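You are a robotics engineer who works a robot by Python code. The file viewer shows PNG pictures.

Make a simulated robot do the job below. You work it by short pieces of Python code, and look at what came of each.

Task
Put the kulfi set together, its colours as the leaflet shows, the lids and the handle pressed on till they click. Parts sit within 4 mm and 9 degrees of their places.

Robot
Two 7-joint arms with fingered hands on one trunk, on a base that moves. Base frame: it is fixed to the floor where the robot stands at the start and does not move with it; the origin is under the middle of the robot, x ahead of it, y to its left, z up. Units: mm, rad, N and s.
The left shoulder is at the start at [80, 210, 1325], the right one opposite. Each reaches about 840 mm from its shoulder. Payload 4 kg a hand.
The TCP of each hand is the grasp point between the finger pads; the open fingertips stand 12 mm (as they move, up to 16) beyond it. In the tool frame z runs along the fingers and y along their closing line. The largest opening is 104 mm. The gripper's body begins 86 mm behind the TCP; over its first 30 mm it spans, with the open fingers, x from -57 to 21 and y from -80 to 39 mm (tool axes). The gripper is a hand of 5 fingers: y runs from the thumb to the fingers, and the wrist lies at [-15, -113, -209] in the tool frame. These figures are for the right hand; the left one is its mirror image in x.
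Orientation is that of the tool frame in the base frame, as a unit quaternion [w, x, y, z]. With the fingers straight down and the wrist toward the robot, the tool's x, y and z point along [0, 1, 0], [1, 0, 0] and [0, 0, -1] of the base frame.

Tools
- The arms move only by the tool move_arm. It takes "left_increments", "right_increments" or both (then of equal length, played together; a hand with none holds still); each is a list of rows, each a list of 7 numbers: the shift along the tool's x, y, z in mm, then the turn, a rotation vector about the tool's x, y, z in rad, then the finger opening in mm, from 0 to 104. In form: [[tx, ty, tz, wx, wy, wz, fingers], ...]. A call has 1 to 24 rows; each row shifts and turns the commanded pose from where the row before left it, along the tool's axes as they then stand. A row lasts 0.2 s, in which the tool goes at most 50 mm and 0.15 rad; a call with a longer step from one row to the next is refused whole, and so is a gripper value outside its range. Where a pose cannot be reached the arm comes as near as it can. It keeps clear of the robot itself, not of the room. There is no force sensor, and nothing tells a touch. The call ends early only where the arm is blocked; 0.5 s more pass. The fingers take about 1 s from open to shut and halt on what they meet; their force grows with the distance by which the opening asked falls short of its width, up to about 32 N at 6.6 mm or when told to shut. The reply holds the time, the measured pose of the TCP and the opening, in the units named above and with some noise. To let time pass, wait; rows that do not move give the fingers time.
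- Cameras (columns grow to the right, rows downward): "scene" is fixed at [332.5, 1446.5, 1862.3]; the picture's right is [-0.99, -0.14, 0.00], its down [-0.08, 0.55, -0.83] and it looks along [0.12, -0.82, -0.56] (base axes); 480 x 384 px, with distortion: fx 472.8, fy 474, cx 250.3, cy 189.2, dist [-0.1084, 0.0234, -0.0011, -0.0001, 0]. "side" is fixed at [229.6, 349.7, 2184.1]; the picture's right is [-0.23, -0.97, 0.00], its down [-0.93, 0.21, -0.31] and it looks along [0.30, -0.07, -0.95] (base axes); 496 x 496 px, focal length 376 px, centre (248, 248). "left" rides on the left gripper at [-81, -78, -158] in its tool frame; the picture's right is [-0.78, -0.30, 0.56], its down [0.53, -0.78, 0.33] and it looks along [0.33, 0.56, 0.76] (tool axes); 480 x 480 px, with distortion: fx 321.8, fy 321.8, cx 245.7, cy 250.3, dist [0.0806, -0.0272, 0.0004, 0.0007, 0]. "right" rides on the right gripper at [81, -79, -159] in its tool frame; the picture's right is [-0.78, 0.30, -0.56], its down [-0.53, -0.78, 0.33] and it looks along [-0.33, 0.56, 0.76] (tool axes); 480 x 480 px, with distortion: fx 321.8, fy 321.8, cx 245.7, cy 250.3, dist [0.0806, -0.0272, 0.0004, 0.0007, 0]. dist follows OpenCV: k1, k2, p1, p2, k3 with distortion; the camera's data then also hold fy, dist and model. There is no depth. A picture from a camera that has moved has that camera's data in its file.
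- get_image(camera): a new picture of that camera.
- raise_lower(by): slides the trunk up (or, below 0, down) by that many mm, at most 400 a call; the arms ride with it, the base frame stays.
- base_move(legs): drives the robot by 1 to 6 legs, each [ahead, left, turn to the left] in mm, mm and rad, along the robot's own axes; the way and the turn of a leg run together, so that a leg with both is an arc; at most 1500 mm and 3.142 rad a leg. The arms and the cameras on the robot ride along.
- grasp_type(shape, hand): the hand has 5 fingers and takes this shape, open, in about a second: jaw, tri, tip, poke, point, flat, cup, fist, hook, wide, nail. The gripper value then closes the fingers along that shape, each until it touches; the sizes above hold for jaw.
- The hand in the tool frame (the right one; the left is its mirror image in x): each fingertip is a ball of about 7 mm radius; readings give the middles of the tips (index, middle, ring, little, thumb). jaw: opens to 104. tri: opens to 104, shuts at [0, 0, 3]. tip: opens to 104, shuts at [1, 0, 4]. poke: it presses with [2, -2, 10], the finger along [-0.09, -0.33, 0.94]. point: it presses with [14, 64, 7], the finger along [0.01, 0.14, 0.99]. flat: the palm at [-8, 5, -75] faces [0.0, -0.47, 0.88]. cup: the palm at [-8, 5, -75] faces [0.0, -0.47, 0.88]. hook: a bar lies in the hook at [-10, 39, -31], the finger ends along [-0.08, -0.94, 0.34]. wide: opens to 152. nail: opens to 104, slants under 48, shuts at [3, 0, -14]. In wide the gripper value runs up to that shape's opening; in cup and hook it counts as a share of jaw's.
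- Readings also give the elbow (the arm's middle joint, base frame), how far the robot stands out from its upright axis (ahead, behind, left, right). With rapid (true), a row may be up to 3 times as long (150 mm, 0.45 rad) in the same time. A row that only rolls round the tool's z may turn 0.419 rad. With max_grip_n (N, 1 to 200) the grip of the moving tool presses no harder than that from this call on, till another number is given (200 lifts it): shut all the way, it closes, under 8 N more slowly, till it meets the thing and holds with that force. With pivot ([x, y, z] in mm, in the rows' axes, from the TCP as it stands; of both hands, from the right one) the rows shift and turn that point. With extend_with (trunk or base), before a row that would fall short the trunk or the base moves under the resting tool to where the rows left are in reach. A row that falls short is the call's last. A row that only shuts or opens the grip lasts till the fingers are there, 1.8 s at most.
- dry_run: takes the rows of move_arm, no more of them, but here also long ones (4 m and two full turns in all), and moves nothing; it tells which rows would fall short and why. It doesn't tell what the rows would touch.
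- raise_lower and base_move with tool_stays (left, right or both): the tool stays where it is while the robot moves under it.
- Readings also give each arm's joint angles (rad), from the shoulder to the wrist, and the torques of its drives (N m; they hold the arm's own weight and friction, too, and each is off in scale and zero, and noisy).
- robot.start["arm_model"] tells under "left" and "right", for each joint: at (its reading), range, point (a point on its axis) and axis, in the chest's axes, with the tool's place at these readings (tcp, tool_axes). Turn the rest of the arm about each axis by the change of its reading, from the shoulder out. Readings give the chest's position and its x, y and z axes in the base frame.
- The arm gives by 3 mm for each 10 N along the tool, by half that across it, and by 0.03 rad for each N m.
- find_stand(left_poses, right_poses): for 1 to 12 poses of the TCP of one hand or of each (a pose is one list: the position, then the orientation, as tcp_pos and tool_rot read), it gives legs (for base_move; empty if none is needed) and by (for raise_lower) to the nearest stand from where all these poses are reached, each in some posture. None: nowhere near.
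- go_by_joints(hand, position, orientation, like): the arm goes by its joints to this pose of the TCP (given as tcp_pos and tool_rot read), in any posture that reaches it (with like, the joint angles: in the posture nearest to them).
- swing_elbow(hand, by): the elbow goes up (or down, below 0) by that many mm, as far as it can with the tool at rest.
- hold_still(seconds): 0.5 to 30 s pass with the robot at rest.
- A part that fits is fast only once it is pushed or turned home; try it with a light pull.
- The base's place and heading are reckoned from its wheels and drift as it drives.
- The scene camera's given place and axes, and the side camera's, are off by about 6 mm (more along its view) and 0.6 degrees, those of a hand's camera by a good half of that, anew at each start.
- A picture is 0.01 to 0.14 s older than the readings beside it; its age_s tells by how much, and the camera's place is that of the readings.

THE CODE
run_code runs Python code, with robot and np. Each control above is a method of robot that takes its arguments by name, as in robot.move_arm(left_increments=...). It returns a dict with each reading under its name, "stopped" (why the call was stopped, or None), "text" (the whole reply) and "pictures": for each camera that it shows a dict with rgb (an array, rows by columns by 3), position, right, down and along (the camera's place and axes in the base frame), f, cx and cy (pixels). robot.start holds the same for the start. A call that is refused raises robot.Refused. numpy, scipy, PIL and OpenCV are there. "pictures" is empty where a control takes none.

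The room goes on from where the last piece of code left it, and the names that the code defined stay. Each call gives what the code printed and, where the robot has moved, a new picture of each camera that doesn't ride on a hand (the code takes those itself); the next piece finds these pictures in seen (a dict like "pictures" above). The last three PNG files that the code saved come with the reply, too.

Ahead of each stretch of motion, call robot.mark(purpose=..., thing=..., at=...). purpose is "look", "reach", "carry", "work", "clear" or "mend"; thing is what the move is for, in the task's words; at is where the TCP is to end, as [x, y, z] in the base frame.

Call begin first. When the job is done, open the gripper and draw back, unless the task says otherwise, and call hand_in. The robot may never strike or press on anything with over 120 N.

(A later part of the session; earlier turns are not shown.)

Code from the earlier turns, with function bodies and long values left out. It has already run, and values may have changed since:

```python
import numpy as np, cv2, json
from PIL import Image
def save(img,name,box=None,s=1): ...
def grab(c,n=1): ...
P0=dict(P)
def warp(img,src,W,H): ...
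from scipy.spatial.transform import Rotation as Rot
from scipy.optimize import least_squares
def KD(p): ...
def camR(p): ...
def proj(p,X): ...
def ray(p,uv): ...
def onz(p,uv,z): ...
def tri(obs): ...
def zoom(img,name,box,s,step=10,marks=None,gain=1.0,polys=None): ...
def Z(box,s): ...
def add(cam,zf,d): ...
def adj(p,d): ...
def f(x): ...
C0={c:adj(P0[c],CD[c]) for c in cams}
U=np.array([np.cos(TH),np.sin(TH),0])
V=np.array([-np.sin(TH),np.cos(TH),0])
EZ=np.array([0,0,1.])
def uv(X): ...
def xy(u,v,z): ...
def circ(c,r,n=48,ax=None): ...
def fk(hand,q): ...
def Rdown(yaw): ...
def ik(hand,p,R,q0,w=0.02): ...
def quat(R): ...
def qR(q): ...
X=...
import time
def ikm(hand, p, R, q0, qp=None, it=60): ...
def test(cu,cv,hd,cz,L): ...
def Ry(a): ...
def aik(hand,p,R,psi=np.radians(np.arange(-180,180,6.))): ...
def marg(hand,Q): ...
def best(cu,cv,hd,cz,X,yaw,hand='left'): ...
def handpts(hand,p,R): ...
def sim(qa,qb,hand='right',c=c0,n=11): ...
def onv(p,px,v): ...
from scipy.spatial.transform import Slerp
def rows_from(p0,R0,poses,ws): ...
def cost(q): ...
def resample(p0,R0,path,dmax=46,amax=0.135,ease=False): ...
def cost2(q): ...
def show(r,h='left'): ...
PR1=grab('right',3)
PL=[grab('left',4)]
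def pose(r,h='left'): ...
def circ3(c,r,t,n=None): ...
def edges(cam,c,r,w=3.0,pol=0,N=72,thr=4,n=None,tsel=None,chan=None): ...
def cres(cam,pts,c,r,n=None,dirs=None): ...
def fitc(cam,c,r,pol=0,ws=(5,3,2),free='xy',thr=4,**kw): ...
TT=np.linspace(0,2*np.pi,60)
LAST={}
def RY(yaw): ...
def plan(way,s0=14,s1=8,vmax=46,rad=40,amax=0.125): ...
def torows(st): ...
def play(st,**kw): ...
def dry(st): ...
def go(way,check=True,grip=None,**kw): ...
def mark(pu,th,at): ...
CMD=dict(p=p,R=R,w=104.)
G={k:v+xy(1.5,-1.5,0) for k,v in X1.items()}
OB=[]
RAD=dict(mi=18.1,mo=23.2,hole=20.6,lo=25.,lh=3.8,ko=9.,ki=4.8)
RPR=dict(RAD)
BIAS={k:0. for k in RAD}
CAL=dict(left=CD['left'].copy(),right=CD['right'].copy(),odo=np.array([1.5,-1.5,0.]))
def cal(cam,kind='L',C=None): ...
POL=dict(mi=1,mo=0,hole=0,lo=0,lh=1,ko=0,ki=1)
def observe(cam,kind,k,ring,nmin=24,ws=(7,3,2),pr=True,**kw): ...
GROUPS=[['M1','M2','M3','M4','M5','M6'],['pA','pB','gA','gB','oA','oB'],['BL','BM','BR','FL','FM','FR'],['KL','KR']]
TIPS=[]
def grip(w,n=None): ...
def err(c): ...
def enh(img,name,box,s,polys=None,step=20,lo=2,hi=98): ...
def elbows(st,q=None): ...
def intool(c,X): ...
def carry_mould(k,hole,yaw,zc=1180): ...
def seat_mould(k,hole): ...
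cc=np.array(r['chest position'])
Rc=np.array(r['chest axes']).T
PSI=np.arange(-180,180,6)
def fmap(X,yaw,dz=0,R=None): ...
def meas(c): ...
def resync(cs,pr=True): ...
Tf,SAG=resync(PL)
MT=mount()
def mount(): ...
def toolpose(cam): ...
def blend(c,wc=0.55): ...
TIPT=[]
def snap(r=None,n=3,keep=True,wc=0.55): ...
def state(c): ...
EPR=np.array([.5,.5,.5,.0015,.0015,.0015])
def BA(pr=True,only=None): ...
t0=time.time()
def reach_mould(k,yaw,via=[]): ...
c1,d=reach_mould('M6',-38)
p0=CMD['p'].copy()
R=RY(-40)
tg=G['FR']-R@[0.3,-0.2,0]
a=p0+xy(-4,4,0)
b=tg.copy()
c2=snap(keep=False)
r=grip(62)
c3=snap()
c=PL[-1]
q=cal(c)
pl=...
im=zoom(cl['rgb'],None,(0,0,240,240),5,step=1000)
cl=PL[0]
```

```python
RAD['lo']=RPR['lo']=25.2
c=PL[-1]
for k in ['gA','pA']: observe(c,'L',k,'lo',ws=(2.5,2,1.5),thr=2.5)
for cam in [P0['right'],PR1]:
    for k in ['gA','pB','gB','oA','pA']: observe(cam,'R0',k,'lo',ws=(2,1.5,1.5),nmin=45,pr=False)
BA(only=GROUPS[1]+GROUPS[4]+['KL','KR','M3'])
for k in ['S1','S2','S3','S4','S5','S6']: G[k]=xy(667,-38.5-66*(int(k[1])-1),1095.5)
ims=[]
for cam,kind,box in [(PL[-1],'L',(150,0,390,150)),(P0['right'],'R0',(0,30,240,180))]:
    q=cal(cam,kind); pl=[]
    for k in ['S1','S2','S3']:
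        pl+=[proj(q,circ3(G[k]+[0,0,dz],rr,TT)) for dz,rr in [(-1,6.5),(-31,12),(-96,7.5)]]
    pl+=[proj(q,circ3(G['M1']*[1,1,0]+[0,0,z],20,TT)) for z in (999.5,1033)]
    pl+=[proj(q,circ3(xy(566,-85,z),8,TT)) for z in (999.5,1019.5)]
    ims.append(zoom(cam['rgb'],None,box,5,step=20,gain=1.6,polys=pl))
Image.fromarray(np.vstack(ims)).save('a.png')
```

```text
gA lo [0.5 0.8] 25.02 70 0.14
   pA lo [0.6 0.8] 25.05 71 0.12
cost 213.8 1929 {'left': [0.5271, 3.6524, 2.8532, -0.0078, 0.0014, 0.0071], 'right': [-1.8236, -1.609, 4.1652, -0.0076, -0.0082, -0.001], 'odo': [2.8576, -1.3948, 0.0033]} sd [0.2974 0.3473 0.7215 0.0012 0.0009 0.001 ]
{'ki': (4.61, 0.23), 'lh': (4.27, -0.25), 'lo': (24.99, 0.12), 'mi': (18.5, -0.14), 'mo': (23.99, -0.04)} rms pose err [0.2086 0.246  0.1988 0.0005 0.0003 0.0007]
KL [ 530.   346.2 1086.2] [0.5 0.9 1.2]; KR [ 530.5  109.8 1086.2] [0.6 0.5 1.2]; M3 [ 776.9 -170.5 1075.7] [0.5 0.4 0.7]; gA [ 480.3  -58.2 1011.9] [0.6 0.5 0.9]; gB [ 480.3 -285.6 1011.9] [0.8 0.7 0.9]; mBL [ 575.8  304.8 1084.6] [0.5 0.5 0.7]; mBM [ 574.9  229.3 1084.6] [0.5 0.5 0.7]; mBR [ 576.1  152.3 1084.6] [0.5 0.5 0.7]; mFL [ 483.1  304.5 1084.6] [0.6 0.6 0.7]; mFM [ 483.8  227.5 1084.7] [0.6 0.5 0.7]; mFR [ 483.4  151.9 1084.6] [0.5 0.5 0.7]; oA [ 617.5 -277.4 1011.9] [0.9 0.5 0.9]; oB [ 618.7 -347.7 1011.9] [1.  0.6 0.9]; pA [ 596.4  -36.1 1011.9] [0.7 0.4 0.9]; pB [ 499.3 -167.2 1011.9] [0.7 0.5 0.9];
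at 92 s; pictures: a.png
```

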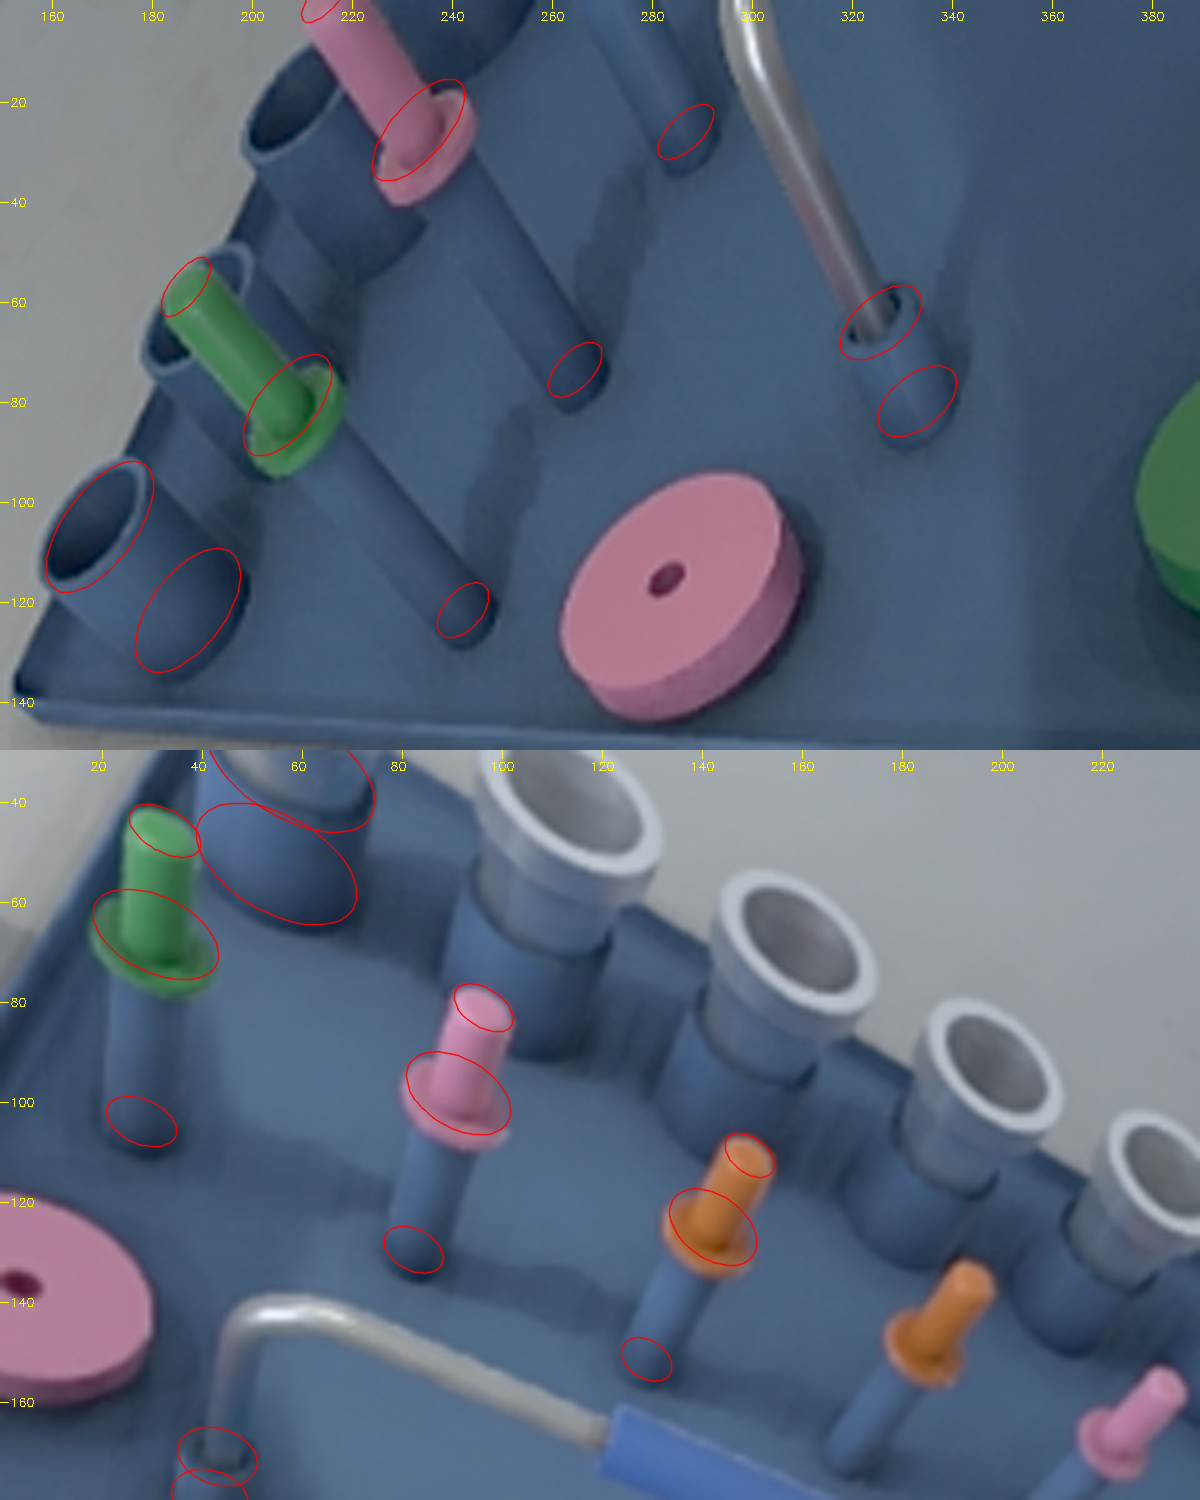

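```python
def on_toolx(cam,px,x,p,R):
    d=ray(cam,px)[0]@R; o=R.T@(cam['position']-p); return o+d*(x-o[0])/d[0]
p,R=toolpose(PL[0]); SC=C0['scene']
known=[((188,95),(35.6,-9.6,-54.9)),((209.5,107),(0.2,-59,2.5)),((167,108),(8.6,58.8,4.4))]
offs=np.mean([proj(SC,p+R@np.array(k))[0]-px for px,k in known],0); print([ (proj(SC,p+R@np.array(k))[0]-px).round(1) for px,k in known])
for nm,px,x in [('litMCP',(175,85),44),('litPIP',(175,99.5),46),('litDIP',(185,100.5),44),('ringPIP',(170,101),34),('midMCP',(173,82),16),('midPIP',(164,93.5),17),('midDIP',(164.5,103),16),('thBase',(198,80),0),('thIP',(206,100.5),8),('hypoA',(177,83),46),('hypoB',(193,75),46),('backA',(173,79),10),('backB',(195,63),15),('palmlow',(186,83.5),46)]:
    print(nm,on_toolx(SC,np.array(px)+offs,x,p,R).round())
c=PL[-1]; p,R=toolpose(c); q=cal(c); print(c['r']['left_fingertips'])
for nm,px,x in [('idxPIP',(213,207),-16.5),('idxDIP',(238,230),-16),('thIP',(273,381),-8.5),('thMCP',(215,370),-10),('idxMCP',(150,215),-15),('ringPIP',(170,272),17),('thBase',(150,315),-14)]:
    print(nm,on_toolx(q,px,x,p,R).round())
sd=grab('side',4); sc=grab('scene',4)
zoom(sc['rgb'],'a.png',(230,110,340,210),10,gain=1.5);
```

```text
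[array([-2.8, -1.8]), array([-2.7,  1.4]), array([-1.4,  0.1])]
litMCP [ 44.  21. -81.]
litPIP [ 46.  24. -40.]
litDIP [ 44.  -3. -37.]
ringPIP [ 34.  42. -29.]
midMCP [ 16.  35. -78.]
midPIP [ 17.  63. -43.]
midDIP [ 16.  65. -14.]
thBase [  0. -32. -80.]
thIP [  8. -53. -25.]
hypoA [ 46.  14. -87.]
hypoB [  46.  -31. -111.]
backA [ 10.  36. -84.]
backB [  15.  -30. -133.]
palmlow [ 46. -10. -87.]
[[-8.0, 37.8, 4.4], [9.4, 38.2, 4.2], [25.1, -6.8, -55.4], [36.4, -8.1, -60.5], [0.2, -39.2, 3.1]]
idxPIP [-16.  48. -35.]
idxDIP [-16.  43. -12.]
thIP [ -8. -46. -18.]
thMCP [-10. -44. -60.]
idxMCP [-15.  13. -85.]
ringPIP [ 17.  21. -42.]
thBase [-14. -31. -91.]
at 92 s; pictures: a.png
```

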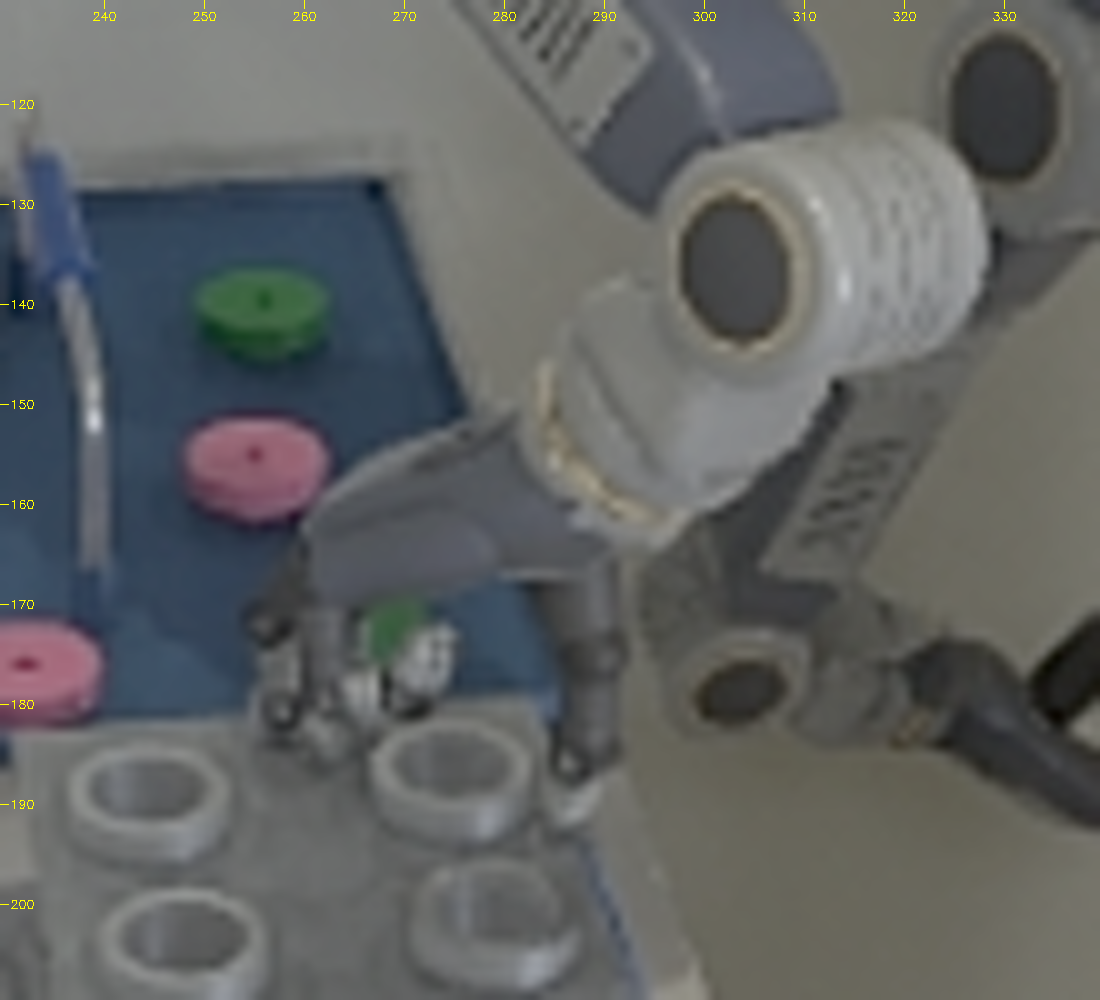

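```python
def hline(x,n=12):
    # x: u,v of the foot centre, yaw, lean, bar z, corner radius ; centre line of the handle standing on z0
    u0,v0,yw,ln,zb,rc=x[:6]; z0=997.; Lh=118.
    t=np.linspace(0,np.pi/2,n); H=zb-z0
    a=[(Lh,h) for h in np.linspace(0,H-rc,n)]+[(Lh-rc+rc*np.cos(s),H-rc+rc*np.sin(s)) for s in t[1:]]+[(s,H) for s in np.linspace(Lh-rc,0,n)[1:]]
    a=np.array(a+[(-s,h) for s,h in a[::-1][1:]])
    P_=np.c_[a[:,1]*np.sin(ln)-a[:,0]*np.sin(yw)+u0,a[:,0]*np.cos(yw)+v0,z0+a[:,1]*np.cos(ln)]
    return P_[:,:1]*U+P_[:,1:2]*V+P_[:,2:]*EZ
Zr=Z((0,0),4); Zl=Z((150,0),5); Z1=Z((0,0),2); Zs=Z((240,130),6)
HO=[(cal(P0['right'],'R0'),[Zr(178,680),Zr(188,615),Zr(203,576),Zr(240,569),Zr(300,587),Zr(400,632),Zr(470,663),Zr(560,703),Zr(700,760),Zr(800,807),Zr(890,848),Zr(925,880),Zr(890,917),Zr(855,942)]),
    (cal(PL[-1]),[Zl(738,10),Zl(757,70),Zl(805,180),Zl(870,315)]),
    (cal(PR1,'R0'),[Z1(700,12),Z1(745,48),Z1(779,85),Z1(768,121),Z1(730,148),Z1(695,175)])]
def f(x):
    L_=hline(x,40); r=[]
    for q,px in HO:
        Pj=proj(q,L_); front=(L_-q['position'])@q['along']>80; Pj=Pj[front]
        for p_ in px:
            a=Pj[:-1];b=Pj[1:]; t=np.clip(((p_-a)*(b-a)).sum(1)/(((b-a)**2).sum(1)+1e-9),0,1); d=a+t[:,None]*(b-a)-p_; i=np.argmin((d**2).sum(1))
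            e=(b-a)[i]/np.linalg.norm((b-a)[i]); r.append(d[i,0]*e[1]-d[i,1]*e[0])
    return np.array(r)
s=least_squares(f,[566,-203,0,0,1096,20],x_scale=[1,1,.01,.01,1,1]); HX=s.x; print(HX.round(3),s.fun.round(1))
sdq=cal(C0['side'],'L0',dict(left=np.zeros(6),odo=np.zeros(3)))
ims=[zoom(P0['right']['rgb'],None,(20,120,260,260),5,step=20,gain=1.5,polys=[proj(HO[0][0],hline(HX))]),zoom(PR1['rgb'],None,(240,0,480,140),5,step=20,gain=1.5,polys=[proj(HO[2][0],hline(HX)[35:])])]
Image.fromarray(np.vstack(ims)).save('a.png')
```

```text
[ 566.781 -203.406   -0.009   -0.002 1090.582   20.649] [ 0.  -0.5  0.4  0.6  0.5  0.6  0.5  0.4 -0.8 -0.3 -0.  -0.1 -0.2  0.1 -1.  -0.  -0.4  0.1 -0.  -0.6  0.2 -0.7  0.1 -0.2]
at 92 s; pictures: a.png
```

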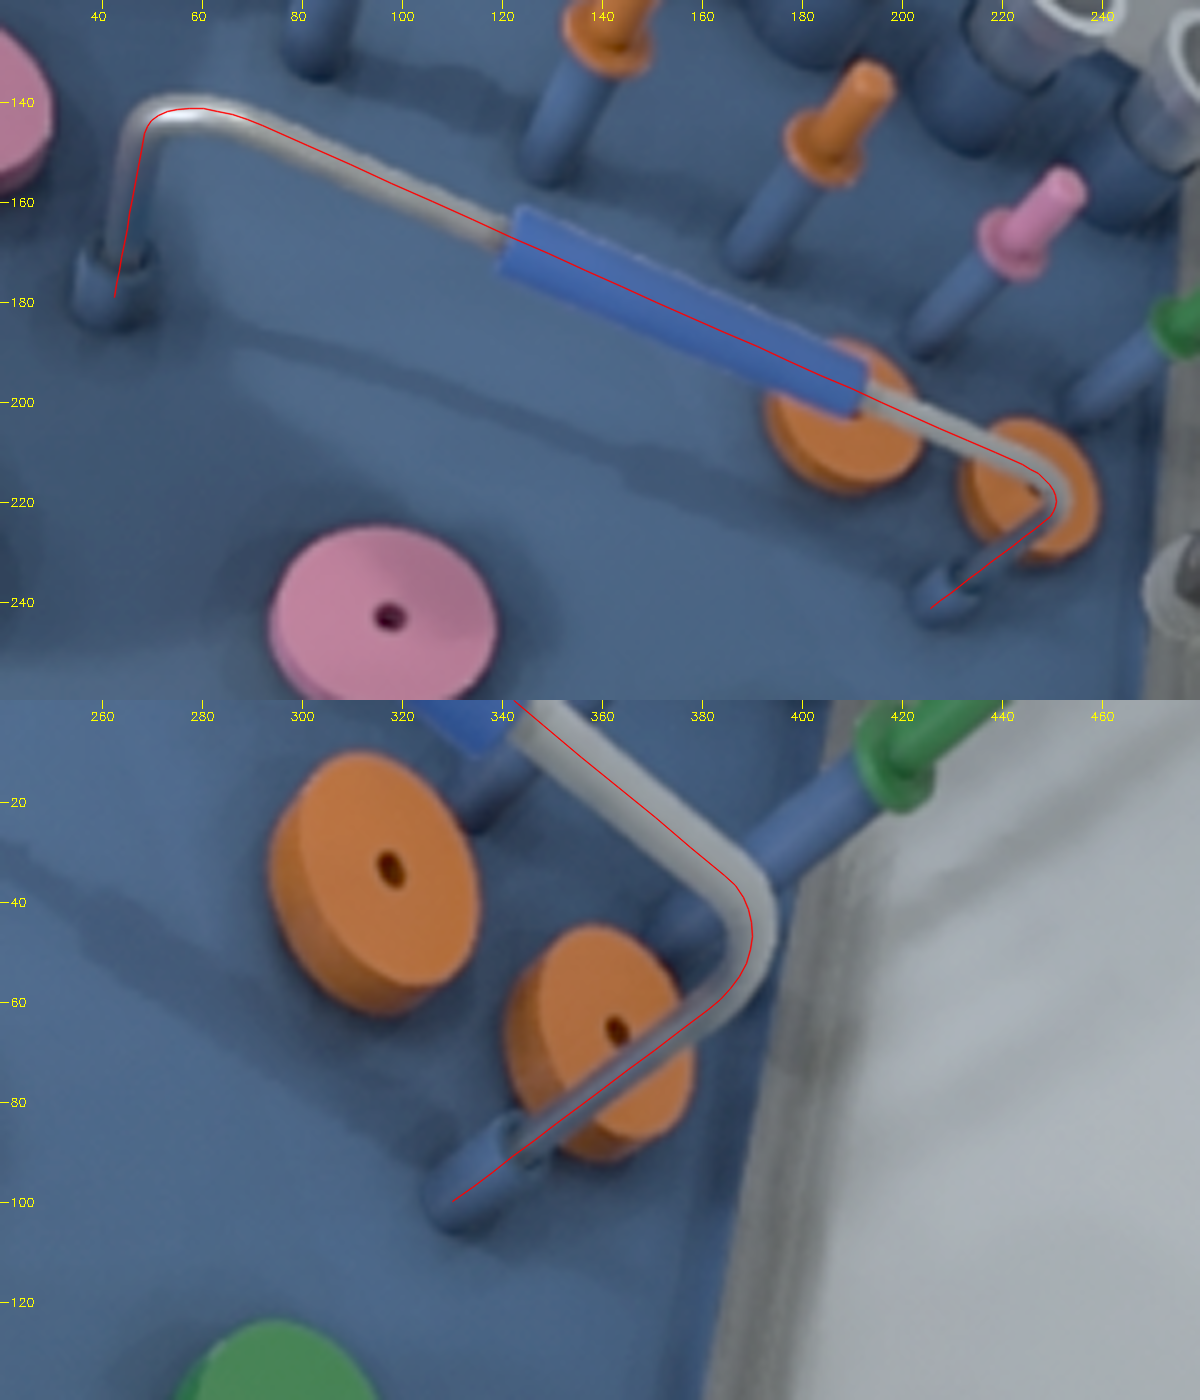

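```python
def handcaps(w=62):
    d=(w-62)/2
    iM,iP,iD,iT=(-9,24,-76),(-9,48+.45*d,-35-.15*d),(-9,43+.85*d,-12-.1*d),(-8.5,38+d,4)
    mM,mP,mD,mT=(9,28,-76),(9,52+.45*d,-38-.15*d),(9,46+.85*d,-12-.1*d),(9,38+d,4)
    C=[(iM,iP,10.5,'idx'),(iP,iD,9,'idx'),(iD,iT,7.5,'tip'),(mM,mP,10.5,'mid'),(mP,mD,9,'mid'),(mD,mT,7.5,'tip'),
       ((26,25,-77),(27,30,-36),10,'ring'),((27,30,-36),(26,0,-33),9,'ring'),((26,0,-33),(25,-7,-55),8,'ring'),
       ((44,19,-80),(42,23,-41),10,'lit'),((42,23,-41),(39,-3,-40),9,'lit'),((39,-3,-40),(36.5,-8,-60),8,'lit'),
       ((-4,-33,-90),(0,-44-.1*d,-58),16,'th'),((0,-44-.1*d,-58),(0,-46-.6*d,-18),12,'th'),((0,-46-.6*d,-18),(0,-39-d,3),8.5,'tip'),
       ((-8,22,-80),(-6,-40,-120),15,'palm'),((18,25,-80),(15,-40,-120),16,'palm'),((44,15,-85),(42,-31,-111),14,'hypo'),
       ((15,-58,-136),(15,-75,-158),42,'flange'),((15,-113,-209),(15,-95,-185),58,'wrist'),((-83,-81,-162),(-89,-91,-176),20,'cam'),((-20,-70,-150),(-85,-85,-168),10,'cam')]
    P_=[];r=[];nm=[]
    for a,b,rr,n in C:
        a=np.array(a,float);b=np.array(b,float); k=max(2,int(np.linalg.norm(a-b)/4)+1)
        for t in np.linspace(0,1,k): P_.append(a+(b-a)*t); r.append(rr); nm.append(n)
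    return np.array(P_),np.array(r),nm
TC=uv(cal(C0['side'],'L0',dict(left=np.zeros(6),odo=np.zeros(3)))['position'])
q=cal(PL[-1]); print('tray left rim',uv(onz(q,[(153.5,137),(260,145.5),(470,153)],1004)).round(1))
q=cal(PR1,'R0'); print('tray front/right rim',uv(onz(q,[(0,85),(285,213),(372,180),(390,90)],1004)).round(1))
def cyl(Pu,c,r,z0,z1):
    dr=np.hypot(Pu[:,0]-c[0],Pu[:,1]-c[1])-r; dz=np.maximum(z0-Pu[:,2],Pu[:,2]-z1)
    return np.where((dr<0)&(dz<0),np.maximum(dr,dz),np.hypot(np.maximum(dr,0),np.maximum(dz,0)))
ONTRAY=set(GROUPS[1]+['S1','S2','S3','S4','S5','S6','H'])
HL=uv(hline(HX,30))
def clear(p,R,w=62,skip=(),extra=None):
    P_,r,nm=handcaps(w)
    if extra is not None: P_=np.vstack([P_,extra[0]]); r=np.r_[r,extra[1]]; nm=nm+['part']*len(extra[1])
    Pu=uv(p+P_@R.T); D={}
    for k in ONTRAY:
        if k in skip: continue
        if k=='H':
            d=np.linalg.norm(Pu[:,None]-HL[None],axis=2)-np.where((np.abs(HL[:,1]-HX[1])<42),7.5,np.where(HL[:,2]<1017,8,4))[None]; D[k]=d.min(1)
        elif k[0]=='S':
            c=uv(G[k]); D[k]=np.minimum(cyl(Pu,c,6.5,1060,1096),cyl(Pu,c,12,1059,1064))
        else: D[k]=cyl(Pu,uv(G[k]),25,997,1012)
    for i in range(1,7): D['tube%d'%i]=cyl(Pu,uv(G['S%d'%i]),8,990,1059); D['cup%d'%i]=cyl(Pu,uv(G['M%d'%i]),20.5,990,1033)
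    D['wall']=Pu[:,1]+430; D['rimL']=np.hypot(np.maximum(np.abs(Pu[:,1]-TRAYV)-1.5,0),np.maximum(Pu[:,2]-1004,0))+3
    best=min(((D[k]-r).min(),k,nm[int(np.argmin(D[k]-r))]) for k in D); return best
TRAYV=-7
def RT(yaw,beta=0,alpha=0): return RY(yaw)@Rot.from_euler('yx',[np.radians(beta),np.radians(alpha)]).as_matrix()
def lidgrasp(k,R): return G[k]+[0,0,-4.5]-R@[0,0.3,3.6]
for k in ['oA','oB','pA','pB','gA','gB']:
    out=[]
    for yaw in range(-135,46,5):
        for beta in ([0,5,10,14,18] if k[0]=='o' else [0]):
            R=RT(yaw,beta); p=lidgrasp(k,R)
            b=clear(p,R,62,skip=(k,'oA') if k=='oB' else (k,)); out.append((round(b[0],1),yaw,beta,b[1],b[2]))
    if k[0]=='o':
        for beta in [0,5,10,14,18]: print(k,sorted([o for o in out if o[2]==beta],reverse=True)[:3])
    else: print(k,[(o[1],float(o[0])) for o in out])
```

```text
tray left rim [[ 833.1   -8.3 1004. ]
 [ 617.    -5.4 1004. ]
 [ 425.7   -6.7 1004. ]]
tray front/right rim [[ 412.1  -39.7 1004. ]
 [ 408.2 -291.2 1004. ]
 [ 492.2 -400.9 1004. ]
 [ 620.9 -403.5 1004. ]]
oA [(np.float64(-2.1), 45, 0, 'tube4', 'idx'), (np.float64(-2.8), 40, 0, 'tube4', 'mid'), (np.float64(-2.9), -125, 0, 'S5', 'hypo')]
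oA [(np.float64(0.7), -125, 5, 'S5', 'lit'), (np.float64(0.5), -120, 5, 'S5', 'lit'), (np.float64(-0.3), -115, 5, 'oB', 'tip')]
oA [(np.float64(2.3), -120, 10, 'oB', 'tip'), (np.float64(2.0), -125, 10, 'H', 'palm'), (np.float64(1.7), -130, 10, 'S4', 'th')]
oA [(np.float64(-1.2), -110, 14, 'oB', 'tip'), (np.float64(-1.4), -115, 14, 'H', 'palm'), (np.float64(-1.9), -120, 14, 'H', 'palm')]
oA [(np.float64(-3.4), -95, 18, 'H', 'palm'), (np.float64(-3.9), -100, 18, 'H', 'palm'), (np.float64(-4.4), -90, 18, 'H', 'th')]
oB [(np.float64(-4.4), -130, 0, 'S6', 'lit'), (np.float64(-4.9), -135, 0, 'S5', 'th'), (np.float64(-5.5), -55, 0, 'S6', 'ring')]
oB [(np.float64(-1.6), -125, 5, 'S6', 'lit'), (np.float64(-1.9), -120, 5, 'S6', 'lit'), (np.float64(-2.0), -130, 5, 'S5', 'th')]
oB [(np.float64(1.1), -125, 10, 'S6', 'lit'), (np.float64(0.8), -130, 10, 'S5', 'th'), (np.float64(0.7), -120, 10, 'S6', 'lit')]
oB [(np.float64(4.2), -125, 14, 'S6', 'lit'), (np.float64(4.0), -120, 14, 'S6', 'lit'), (np.float64(3.9), -115, 14, 'S6', 'lit')]
oB [(np.float64(7.7), -120, 18, 'S6', 'lit'), (np.float64(7.6), -115, 18, 'S6', 'lit'), (np.float64(7.4), -125, 18, 'tube5', 'th')]
pA [(-135, -7.9), (-130, -9.9), (-125, -7.9), (-120, -3.9), (-115, -4.6), (-110, -6.0), (-105, -5.0), (-100, -2.3), (-95, 1.2), (-90, 4.0), (-85, 3.9), (-80, 3.5), (-75, 2.8), (-70, 1.5), (-65, 0.9), (-60, -0.3), (-55, -1.2), (-50, -1.5), (-45, -1.5), (-40, -0.9), (-35, 0.9), (-30, 3.4), (-25, 3.4), (-20, 1.4), (-15, 0.0), (-10, -0.2), (-5, 1.1), (0, 3.2), (5, 4.0), (10, 3.7), (15, 4.5), (20, 2.4), (25, 0.1), (30, -1.4), (35, -1.5), (40, -1.5), (45, -1.8)]
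pB [(-135, 12.6), (-130, 11.9), (-125, 11.1), (-120, 10.4), (-115, 9.5), (-110, 8.5), (-105, 7.3), (-100, 5.7), (-95, 4.0), (-90, 2.6), (-85, 1.6), (-80, 0.8), (-75, 0.4), (-70, 0.4), (-65, 0.7), (-60, 1.9), (-55, 4.0), (-50, 6.5), (-45, 8.8), (-40, 10.8), (-35, 13.0), (-30, 13.8), (-25, 14.2), (-20, 15.0), (-15, 16.2), (-10, 16.9), (-5, 17.2), (0, 18.1), (5, 19.4), (10, 20.8), (15, 20.7), (20, 20.8), (25, 21.1), (30, 21.9), (35, 22.8), (40, 23.5), (45, 24.5)]
gA [(-135, 16.8), (-130, 14.5), (-125, 12.5), (-120, 10.7), (-115, 9.2), (-110, 7.9), (-105, 6.9), (-100, 6.2), (-95, 5.8), (-90, 5.7), (-85, 5.8), (-80, 6.2), (-75, 6.9), (-70, 7.9), (-65, 9.2), (-60, 10.7), (-55, 12.5), (-50, 14.5), (-45, 16.8), (-40, 19.3), (-35, 22.0), (-30, 24.7), (-25, 24.7), (-20, 25.5), (-15, 27.3), (-10, 28.7), (-5, 28.6), (0, 29.2), (5, 30.6), (10, 29.9), (15, 26.9), (20, 24.0), (25, 21.3), (30, 18.7), (35, 16.3), (40, 14.2), (45, 12.3)]
gB [(-135, 17.4), (-130, 18.3), (-125, 19.8), (-120, 21.9), (-115, 24.4), (-110, 27.2), (-105, 27.6), (-100, 26.7), (-95, 25.2), (-90, 23.8), (-85, 22.7), (-80, 22.0), (-75, 21.6), (-70, 21.6), (-65, 21.9), (-60, 22.5), (-55, 23.6), (-50, 24.9), (-45, 26.6), (-40, 26.5), (-35, 25.6), (-30, 25.7), (-25, 26.6), (-20, 28.4), (-15, 29.6), (-10, 29.5), (-5, 30.2), (0, 31.7), (5, 27.7), (10, 20.9), (15, 14.8), (20, 9.5), (25, 5.1), (30, 1.6), (35, -0.9), (40, -2.5), (45, -3.1)]
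at 92 s; pictures: none, as the robot has not moved
```

```python
ZP=1073.; TOPS={h:1084.6 for h in GROUPS[2]}; STK=set()
def clear(p,R,w=62,skip=(),extra=None):
    P_,r,nm=handcaps(w)
    if extra is not None: P_=np.vstack([P_,extra[0]]); r=np.r_[r,extra[1]]; nm=nm+['part']*len(extra[1])
    Pu=uv(p+P_@R.T); D={}
    for k in ONTRAY:
        if k=='H':
            d=np.linalg.norm(Pu[:,None]-HL[None],axis=2)-np.where((np.abs(HL[:,1]-HX[1])<42),7.5,np.where(HL[:,2]<1017,8,4))[None]; D[k]=d.min(1)
        elif k[0]=='S':
            c=uv(G[k]); D[k]=np.minimum(cyl(Pu,c,6.5,1060,1096),cyl(Pu,c,12,1059,1064))
        else: D[k]=cyl(Pu,uv(G[k]),25,997,1012)
    for i in range(1,7): D['tube%d'%i]=cyl(Pu,uv(G['S%d'%i]),8,990,1059); D['cup%d'%i]=cyl(Pu,uv(G['M%d'%i]),20.5,990,1033)
    D['wall']=Pu[:,1]+430; D['rimL']=np.hypot(np.maximum(np.abs(Pu[:,1]-TRAYV)-1.5,0),np.maximum(Pu[:,2]-1004,0))+1
    D['stand']=np.linalg.norm(np.maximum(np.abs(Pu-[530,228,1035])-[82,130,38],0),axis=1)
    for h in GROUPS[2]:
        D[h]=cyl(Pu,uv(G['m'+h]),25,1060,TOPS[h])
        if h in STK: D['stk'+h]=cyl(Pu,uv(G['m'+h]),6.5,1090,1132)
    for k in ['KL','KR']: D[k]=cyl(Pu,uv(G[k]),9,1060,1087)
    return min((round(float((D[k]-r).min()),1),k,nm[int(np.argmin(D[k]-r))]) for k in D if k not in skip)
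def pathclear(st,skip=(),extra=None,w=None):
    out=[]; pp,RR,ww=CMD['p'],CMD['R'],CMD['w']
    for i,(p,R,w_) in enumerate(st):
        n=max(1,int(np.linalg.norm(p-pp)/6)); SL=Slerp([0,1],Rot.from_matrix([RR,R]))
        for t in np.linspace(0,1,n+1)[1:]:
            out.append(clear(pp+(p-pp)*t,SL(t).as_matrix(),ww+(w_-ww)*t if w is None else w,skip,extra)+(i,))
        pp,RR,ww=p,R,w_
    return min(out)
def go(way,skip=(),extra=None,w=None,cmin=1.0,grip=None,**kw):
    st=plan(way,**kw); b=pathclear(st,skip,extra,w); print('  rows',len(st),'clearance',b)
    if b[0]<cmin: raise RuntimeError('clearance')
    t=dry(st)
    if 'every row' not in t: print(t); raise RuntimeError('dry')
    return play(st,**({} if grip is None else dict(max_grip_n=grip)))
def fitlid(c,X,n=EZ,tilt=True):
    """lid top face from its rim and its hole; returns centre, normal"""
    q=cal(c); X=np.array(X,float); n=np.array(n,float)
    f0=fitc(q,X,RAD['lh'],pol=1,ws=(6,3,2),n=n); X=f0['c']
    for w in (3,2,1.5):
        po=edges(q,X,RAD['lo'],w,0,N=120,thr=2.5,n=n); ph=edges(q,X,RAD['lh'],1.5,1,N=36,n=n); do,dh=ray(q,po),ray(q,ph)
        def nn(x): return (n+np.r_[x[3:5],0]) if tilt else n
        s=least_squares(lambda x:np.r_[cres(q,None,x[:3],RAD['lo'],nn(x),do)-BIAS['lo'],cres(q,None,x[:3],RAD['lh'],nn(x),dh)-BIAS['lh'],x[3:5]*3],np.r_[X,0,0],loss='cauchy',f_scale=0.3)
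        X=s.x[:3]; n=nn(s.x)/np.linalg.norm(nn(s.x))
    ok=np.abs(s.fun[:len(po)])<0.7
    return X,n,int(ok.sum()),round(float(np.sqrt(np.mean(s.fun[:len(po)][ok]**2))),2)
def look(cs,name='a.png',box=(170,200,370,400),s=3.6,gain=1.2,polys=None):
    Image.fromarray(np.hstack([zoom(x['rgb'],None,box,s,step=20,gain=gain,polys=None if polys is None else polys[i]) for i,x in enumerate(cs)])).save(name)
R=RT(-20); tg=lidgrasp('pB',R); mark('reach','pink lid',tg)
go([(CMD['p']+[0,0,45],CMD['R'],62,30),(tg+xy(-5,20,115),R,64,70),(tg+[0,0,45],R,64,20),(tg+[0,0,22],R,64)],skip=('FR','pB'),s1=12)
c=snap(); state(c)
X,n,cnt,rms=fitlid(c,G['pB'],tilt=False); print(uv(X).round(1),uv(G['pB']).round(1),cnt,rms)
for k in GROUPS[1]:
    observe(c,'L',k,'lh',ws=(4,3,2),nmin=60,pr=False); observe(c,'L',k,'lo',ws=(3,2,1.5),nmin=55)
look([c],box=(0,0,480,480),s=2)
```

```text
rows 13 clearance (-2.2, 'H', 'mid', 11)
Traceback (most recent call last):
  File "code42", line 49, in <module>
    go([(CMD['p']+[0,0,45],CMD['R'],62,30),(tg+xy(-5,20,115),R,64,70),(tg+[0,0,45],R,64,20),(tg+[0,0,22],R,64)],skip=('FR','pB'),s1=12)
    ~~^^^^^^^^^^^^^^^^^^^^^^^^^^^^^^^^^^^^^^^^^^^^^^^^^^^^^^^^^^^^^^^^^^^^^^^^^^^^^^^^^^^^^^^^^^^^^^^^^^^^^^^^^^^^^^^^^^^^^^^^^^^^^^^^^
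  File "code42", line 31, in go
    if b[0]<cmin: raise RuntimeError('clearance')
                  ^^^^^^^^^^^^^^^^^^^^^^^^^^^^^^^
RuntimeError: clearance
at 92 s; pictures: none, as the robot has not moved
```

```python
R=RT(-20); tg=lidgrasp('pB',R); mark('reach','pink lid',tg)
go([(CMD['p']+[0,0,45],CMD['R'],62,30),(tg+xy(-28,25,115),R,64,70),(tg+xy(-16,0,55),R,64,20),(tg+xy(-5,0,22),R,64)],skip=('FR','pB'),s1=12,cmin=4)
c=snap(); state(c)
X,n,cnt,rms=fitlid(c,G['pB'],tilt=False); print(uv(X).round(1),uv(G['pB']).round(1),cnt,rms)
for k in GROUPS[1]:
    observe(c,'L',k,'lh',ws=(4,3,2),nmin=60,pr=False); observe(c,'L',k,'lo',ws=(3,2,1.5),nmin=55)
look([c],box=(0,0,480,480),s=2)
```

```text
rows 13 clearance (7.5, 'H', 'mid', 11)
left hand would fall short: row 4, 5, 6, 7, 8, 9 (row 4: the arm would meet the robot's body; short by 5.0 mm and 0.0 rad; another posture of the arm reaches the last pose; with extend_with the robot looks for a place from which the rows are in reach)
Traceback (most recent call last):
  File "code43", line 3, in <module>
    go([(CMD['p']+[0,0,45],CMD['R'],62,30),(tg+xy(-28,25,115),R,64,70),(tg+xy(-16,0,55),R,64,20),(tg+xy(-5,0,22),R,64)],skip=('FR','pB'),s1=12,cmin=4)
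    ~~^^^^^^^^^^^^^^^^^^^^^^^^^^^^^^^^^^^^^^^^^^^^^^^^^^^^^^^^^^^^^^^^^^^^^^^^^^^^^^^^^^^^^^^^^^^^^^^^^^^^^^^^^^^^^^^^^^^^^^^^^^^^^^^^^^^^^^^^^^^^^^^^
  File "code42", line 33, in go
    if 'every row' not in t: print(t); raise RuntimeError('dry')
                                       ^^^^^^^^^^^^^^^^^^^^^^^^^
RuntimeError: dry
at 92 s; pictures: scene, side
```

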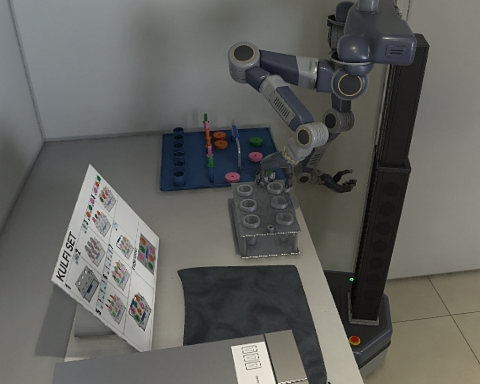

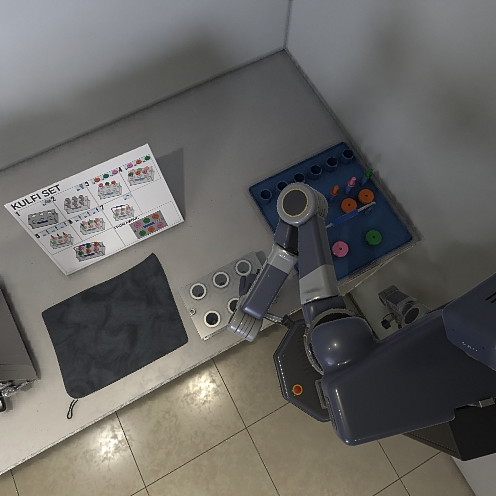

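```python
def fmap2(X,R,du=0,dv=0,dz=0):
    c_=cc+xy(du,dv,dz); Q,E=aik('left',Rc.T@(X-c_),Rc.T@R)
    if Q is None: return 'out'
    m=marg('left',Q); body=(E[:,0]<150)&(E[:,1]<170)&(E[:,2]>-130)
    return ''.join('x' if b and x>0 else '#' if x>0.25 else '+' if x>0.1 else '-' if x>0 else '.' for x,b in zip(m,body))
TL=[('FR',1090,RT(-20)),('FR',1120,RT(-20)),('FR',1195,RT(-20)),('FM',1195,RT(-10)),('FL',1090,RT(0)),('FL',1195,RT(10)),('BL',1195,RT(-10)),('BR',1195,RT(-20)),('HC',1195,RT(0)),('gA',1010,RT(-20)),('gA',1120,RT(-20)),('pB',1010,RT(-20)),('pB',1120,RT(-20)),('gB',1010,RT(-30)),('oB',1010,RT(-120,16)),('oB',1130,RT(-120,16)),('S6',1085,RT(-40))]
G['HC']=(G['KL']+G['KR'])/2
for du,dv,dz in [(0,0,0),(-55,0,0),(-55,0,50)]:
    print(du,dv,dz); print(' '*12+''.join('|' if x%90==0 else ' ' for x in PSI))
    for k,z,R in TL: print(f'{k} {z}'.ljust(12)+fmap2(G[k]*[1,1,0]+[0,0,z],R,du,dv,dz))
```

```text
0 0 0
            |              |              |              |              
FR 1090     .......-+++++++++----....---+.......................--......
FR 1120     ......--++++++++--...........-.......................--.....
FR 1195     ..........------..................-.........................
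FM 1195     .........-++++--............................................
FL 1090     ......-++######+++---......---+.............................
FL 1195     .........-++##++--..........................................
BL 1195     ........--++##++--..............-+++-.......................
BR 1195     .........-++###++--..............-++#+++------------........
HC 1195     .........-++###++--..............---........................
gA 1010     ..........xxxxxxx..................-++++++++++++---.........
gA 1120     ......-xxxxxxxxxxxx............-+++++++++++++++++++++--.....
pB 1010     .......xxxxxxxxxx..............###################++--......
pB 1120     ......xxxxxxxxxxx......---+##+++++++++++++#########++--.....
gB 1010     .......xxxxxxxxxx-......--+########################++-......
oB 1010     ......-++#########################################+-........
oB 1130     ......-+###########################################+-.......
S6 1085     ......-++###########################################++-.....
-55 0 0
            |              |              |              |              
FR 1090     ......-++########++++-----++++..................--++++-.....
FR 1120     ......--++######+++--......---++.................--++--.....
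FR 1195     .........-++++++-.................-++--.....................
FM 1195     .........-++##++-................---........................
FL 1090     ......-++#########++++----+++++#......................-.....
FL 1195     .........-++####++--............---.........................
BL 1195     ........-++#####+++--.........--+++#+++---........---.......
BR 1195     .........-++#####++--..........--+++#####++++++++++-........
HC 1195     .........-++#####++--...........--++++--....................
gA 1010     ........--++xxxxx#++--............+############++++--.......
gA 1120     ......--++xxxxxxxxx###+++++########################++--.....
pB 1010     .......-+xxxxxxxx++++------++#####################+++-......
pB 1120     ......-xxxxxxxxxxxx+++##########+++++##############+++-.....
gB 1010     .......xxxxxxxxxx+++++++###########################++-......
oB 1010     ......-++########################################++.........
oB 1130     ......-+##########################################+-........
S6 1085     ......-++###########################################++-.....
-55 0 50
            |              |              |              |              
FR 1090     .......--+++################+...................-+++--......
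FR 1120     .......-++########++++++++++#+..................--+++-......
FR 1195     ........-++++++++--...........--+-................---.......
FM 1195     ........-++####++--...........--+-..........................
FL 1090     .......-++############+++######......................-......
FL 1195     .......--++#######+++---------+++-..........................
BL 1195     ......--++#######++++--------++++##++---........---++-......
BR 1195     .......-++########++++--------+++#####++++++++++###++-......
HC 1195     .......--++########+++--------+++#+--............-----......
gA 1010     ..........--+xxx+#++-.............-+########+++++--.........
gA 1120     .......-++##xxxxxx#+++--........+##################++-......
pB 1010     ........-+xxxxxx#+++----.....+###################+++-.......
pB 1120     ......-+xxxxxxxxxx++++++++##########################++-.....
gB 1010     .......-xxxxxxxx+++++++++##########################++-......
oB 1010     ......-++########################################+-.........
oB 1130     ......-++#########################################+-........
S6 1085     ......-++###########################################++-.....
at 92 s; pictures: none, as the robot has not moved
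```

```python
mark('clear','mould 6, and room for the arm to reach the lids',CMD['p']+xy(-60,0,45))
r1=robot.raise_lower(by=45); show(r1)
d=-60*U
r2=robot.base_move(legs=[[float(d[0]),float(d[1]),0]]); show(r2); LAST['r']=r2
print(r2['robot x, y, heading'],r2['chest position'],r2['chest axes'])
CMD['p']=CMD['p']+xy(-60,0,45)
PL2=[]; PLold=PL; PL=PL2
c=snap(wc=0.0); state(c)
def localise(cs,keys,pr=True):
    """planar shift and turn of the known parts as seen in these pictures"""
    O=[]
    for c in cs:
        q=cal(c)
        for k,ring in keys:
            f1=fitc(q,G[k],RAD[ring],pol=POL[ring],ws=(5,3,2),thr=2.5)
            if f1 and f1['n']>=58 and f1['rms']<0.25:
                O.append((k,f1['c'])); 
                if pr: print('  ',c['r']['t'],k,ring,uv(f1['c']-G[k])[:2].round(1),f1['n'])
    return O
KEYS=[(k,'lh') for k in GROUPS[1]]+[('m'+h,'mi') for h in GROUPS[2]]+[('KL','ki'),('KR','ki')]
O=localise([c],KEYS)
look([c],box=(0,0,480,480),s=2)
```

```text
t 92.7 stopped None uv [ 483.7  150.9 1129.4] w 61.2 q [ 0.01  1.6   2.15  2.27 -0.98 -1.73 -2.83] elbow [ 556.    9. 1466.]
t 94.3 stopped None uv [ 418.1  151.2 1130. ] w 61.2 q [ 0.01  1.6   2.15  2.27 -0.98 -1.73 -2.83] elbow [ 496.    9. 1467.]
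[96.8, -56.2, 0.007] [94.3, -58.5, 1446.0] [[1.0, 0.0056, 0.0016], [-0.0056, 1.0, 0.0002], [-0.0016, -0.0002, 1.0]]
t 94.3 cmd [ 423.9  151.3 1131. ] meas-cmd [-5.5 -0.2 -0.1] [ 1. -6.  3.] w 61.2 q [ 0.01  1.6   2.15  2.27 -0.98 -1.73 -2.83] elbow [ 496.    9. 1467.]
   94.3 pA lh [-0.6  0.7] 72
   94.3 pB lh [-0.1  0.5] 72
   94.3 gA lh [-0.3  0.6] 72
at 94 s; pictures: scene, side, a.png
```

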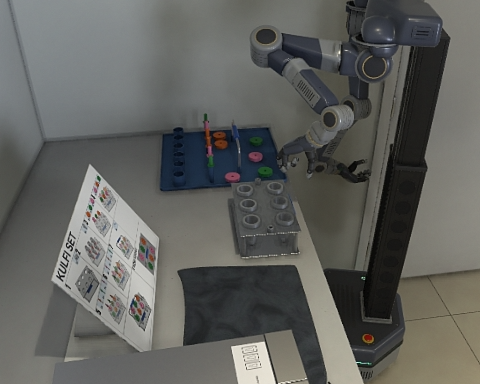

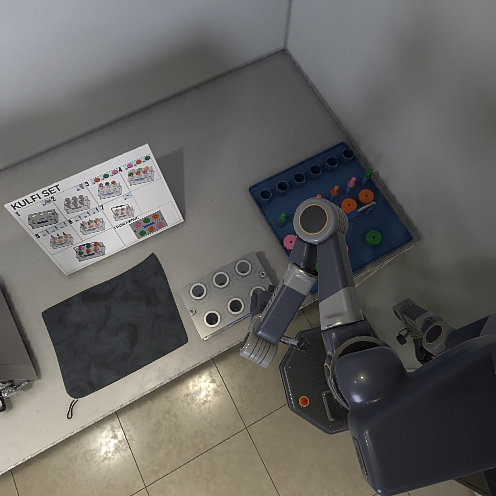

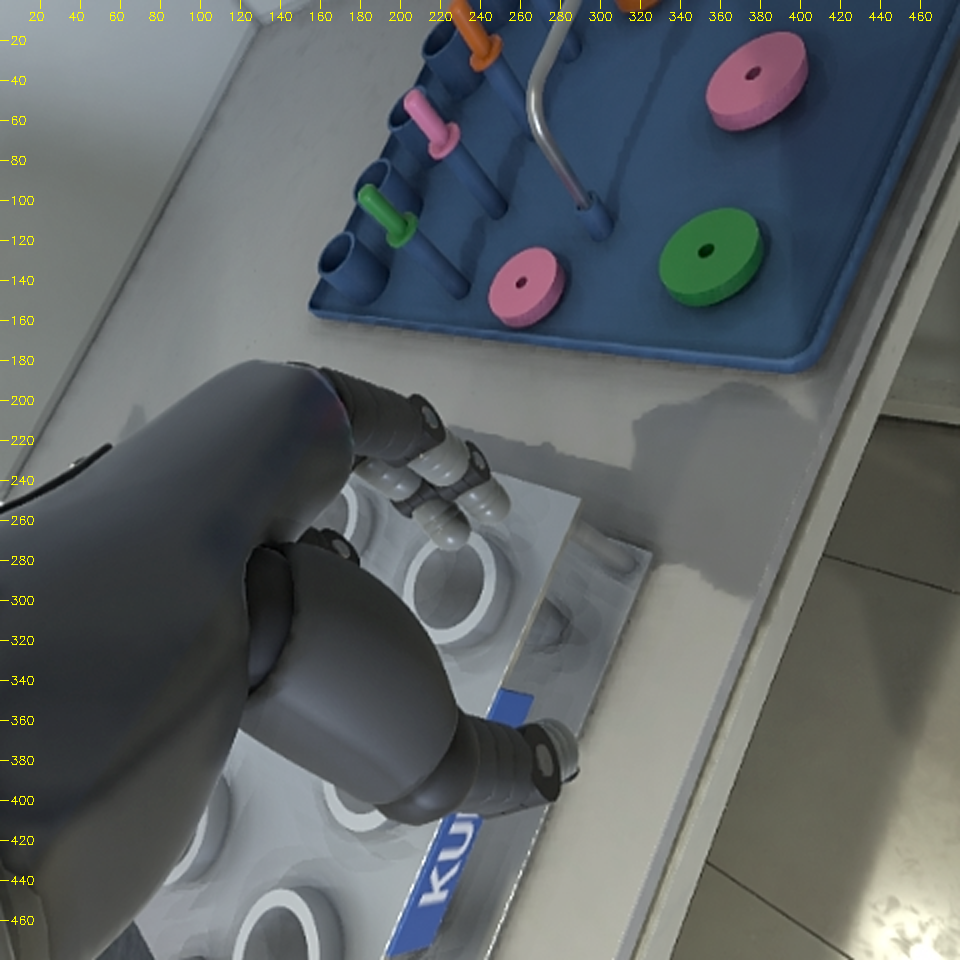

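```python
CMD['p']=CMD['p']+xy(-5.3,-0.3,-0.2); c['cmd']=(CMD['p'].copy(),CMD['R'].copy())
R=RT(-25); tg=lidgrasp('pB',R); mark('reach','pink lid',tg)
go([(xy(490,70,1128),RT(-38),62,60),(tg+xy(-22,25,108),R,64,70),(tg+xy(-15,0,55),R,64,20),(tg+xy(-4,0,22),R,64)],skip=('pB',),s1=12,cmin=4)
c=snap(); state(c)
X,n,cnt,rms=fitlid(c,G['pB'],tilt=False); print(uv(X).round(1),uv(G['pB']).round(1),cnt,rms)
O=localise([c],KEYS)
look([c],box=(0,0,480,480),s=2)
```

```text
rows 13 clearance (7.6, 'H', 'mid', 11)
t 98.7 cmd [ 495.1 -167.1 1033. ] meas-cmd [ 4.5 -0.6  1.7] [ 3. -4. -0.] w 63.0 q [-1.48  1.31  2.16  1.78 -0.48 -0.66 -1.12] elbow [ 144. -184. 1378.]
[ 496.8 -166.1 1010.7] [ 499.3 -167.2 1011.9] 118 0.13
   98.7 pB lh [-3.2  0.8] 72
   98.7 gB lh [-3.   1.1] 72
at 99 s; pictures: scene, side, a.png
```

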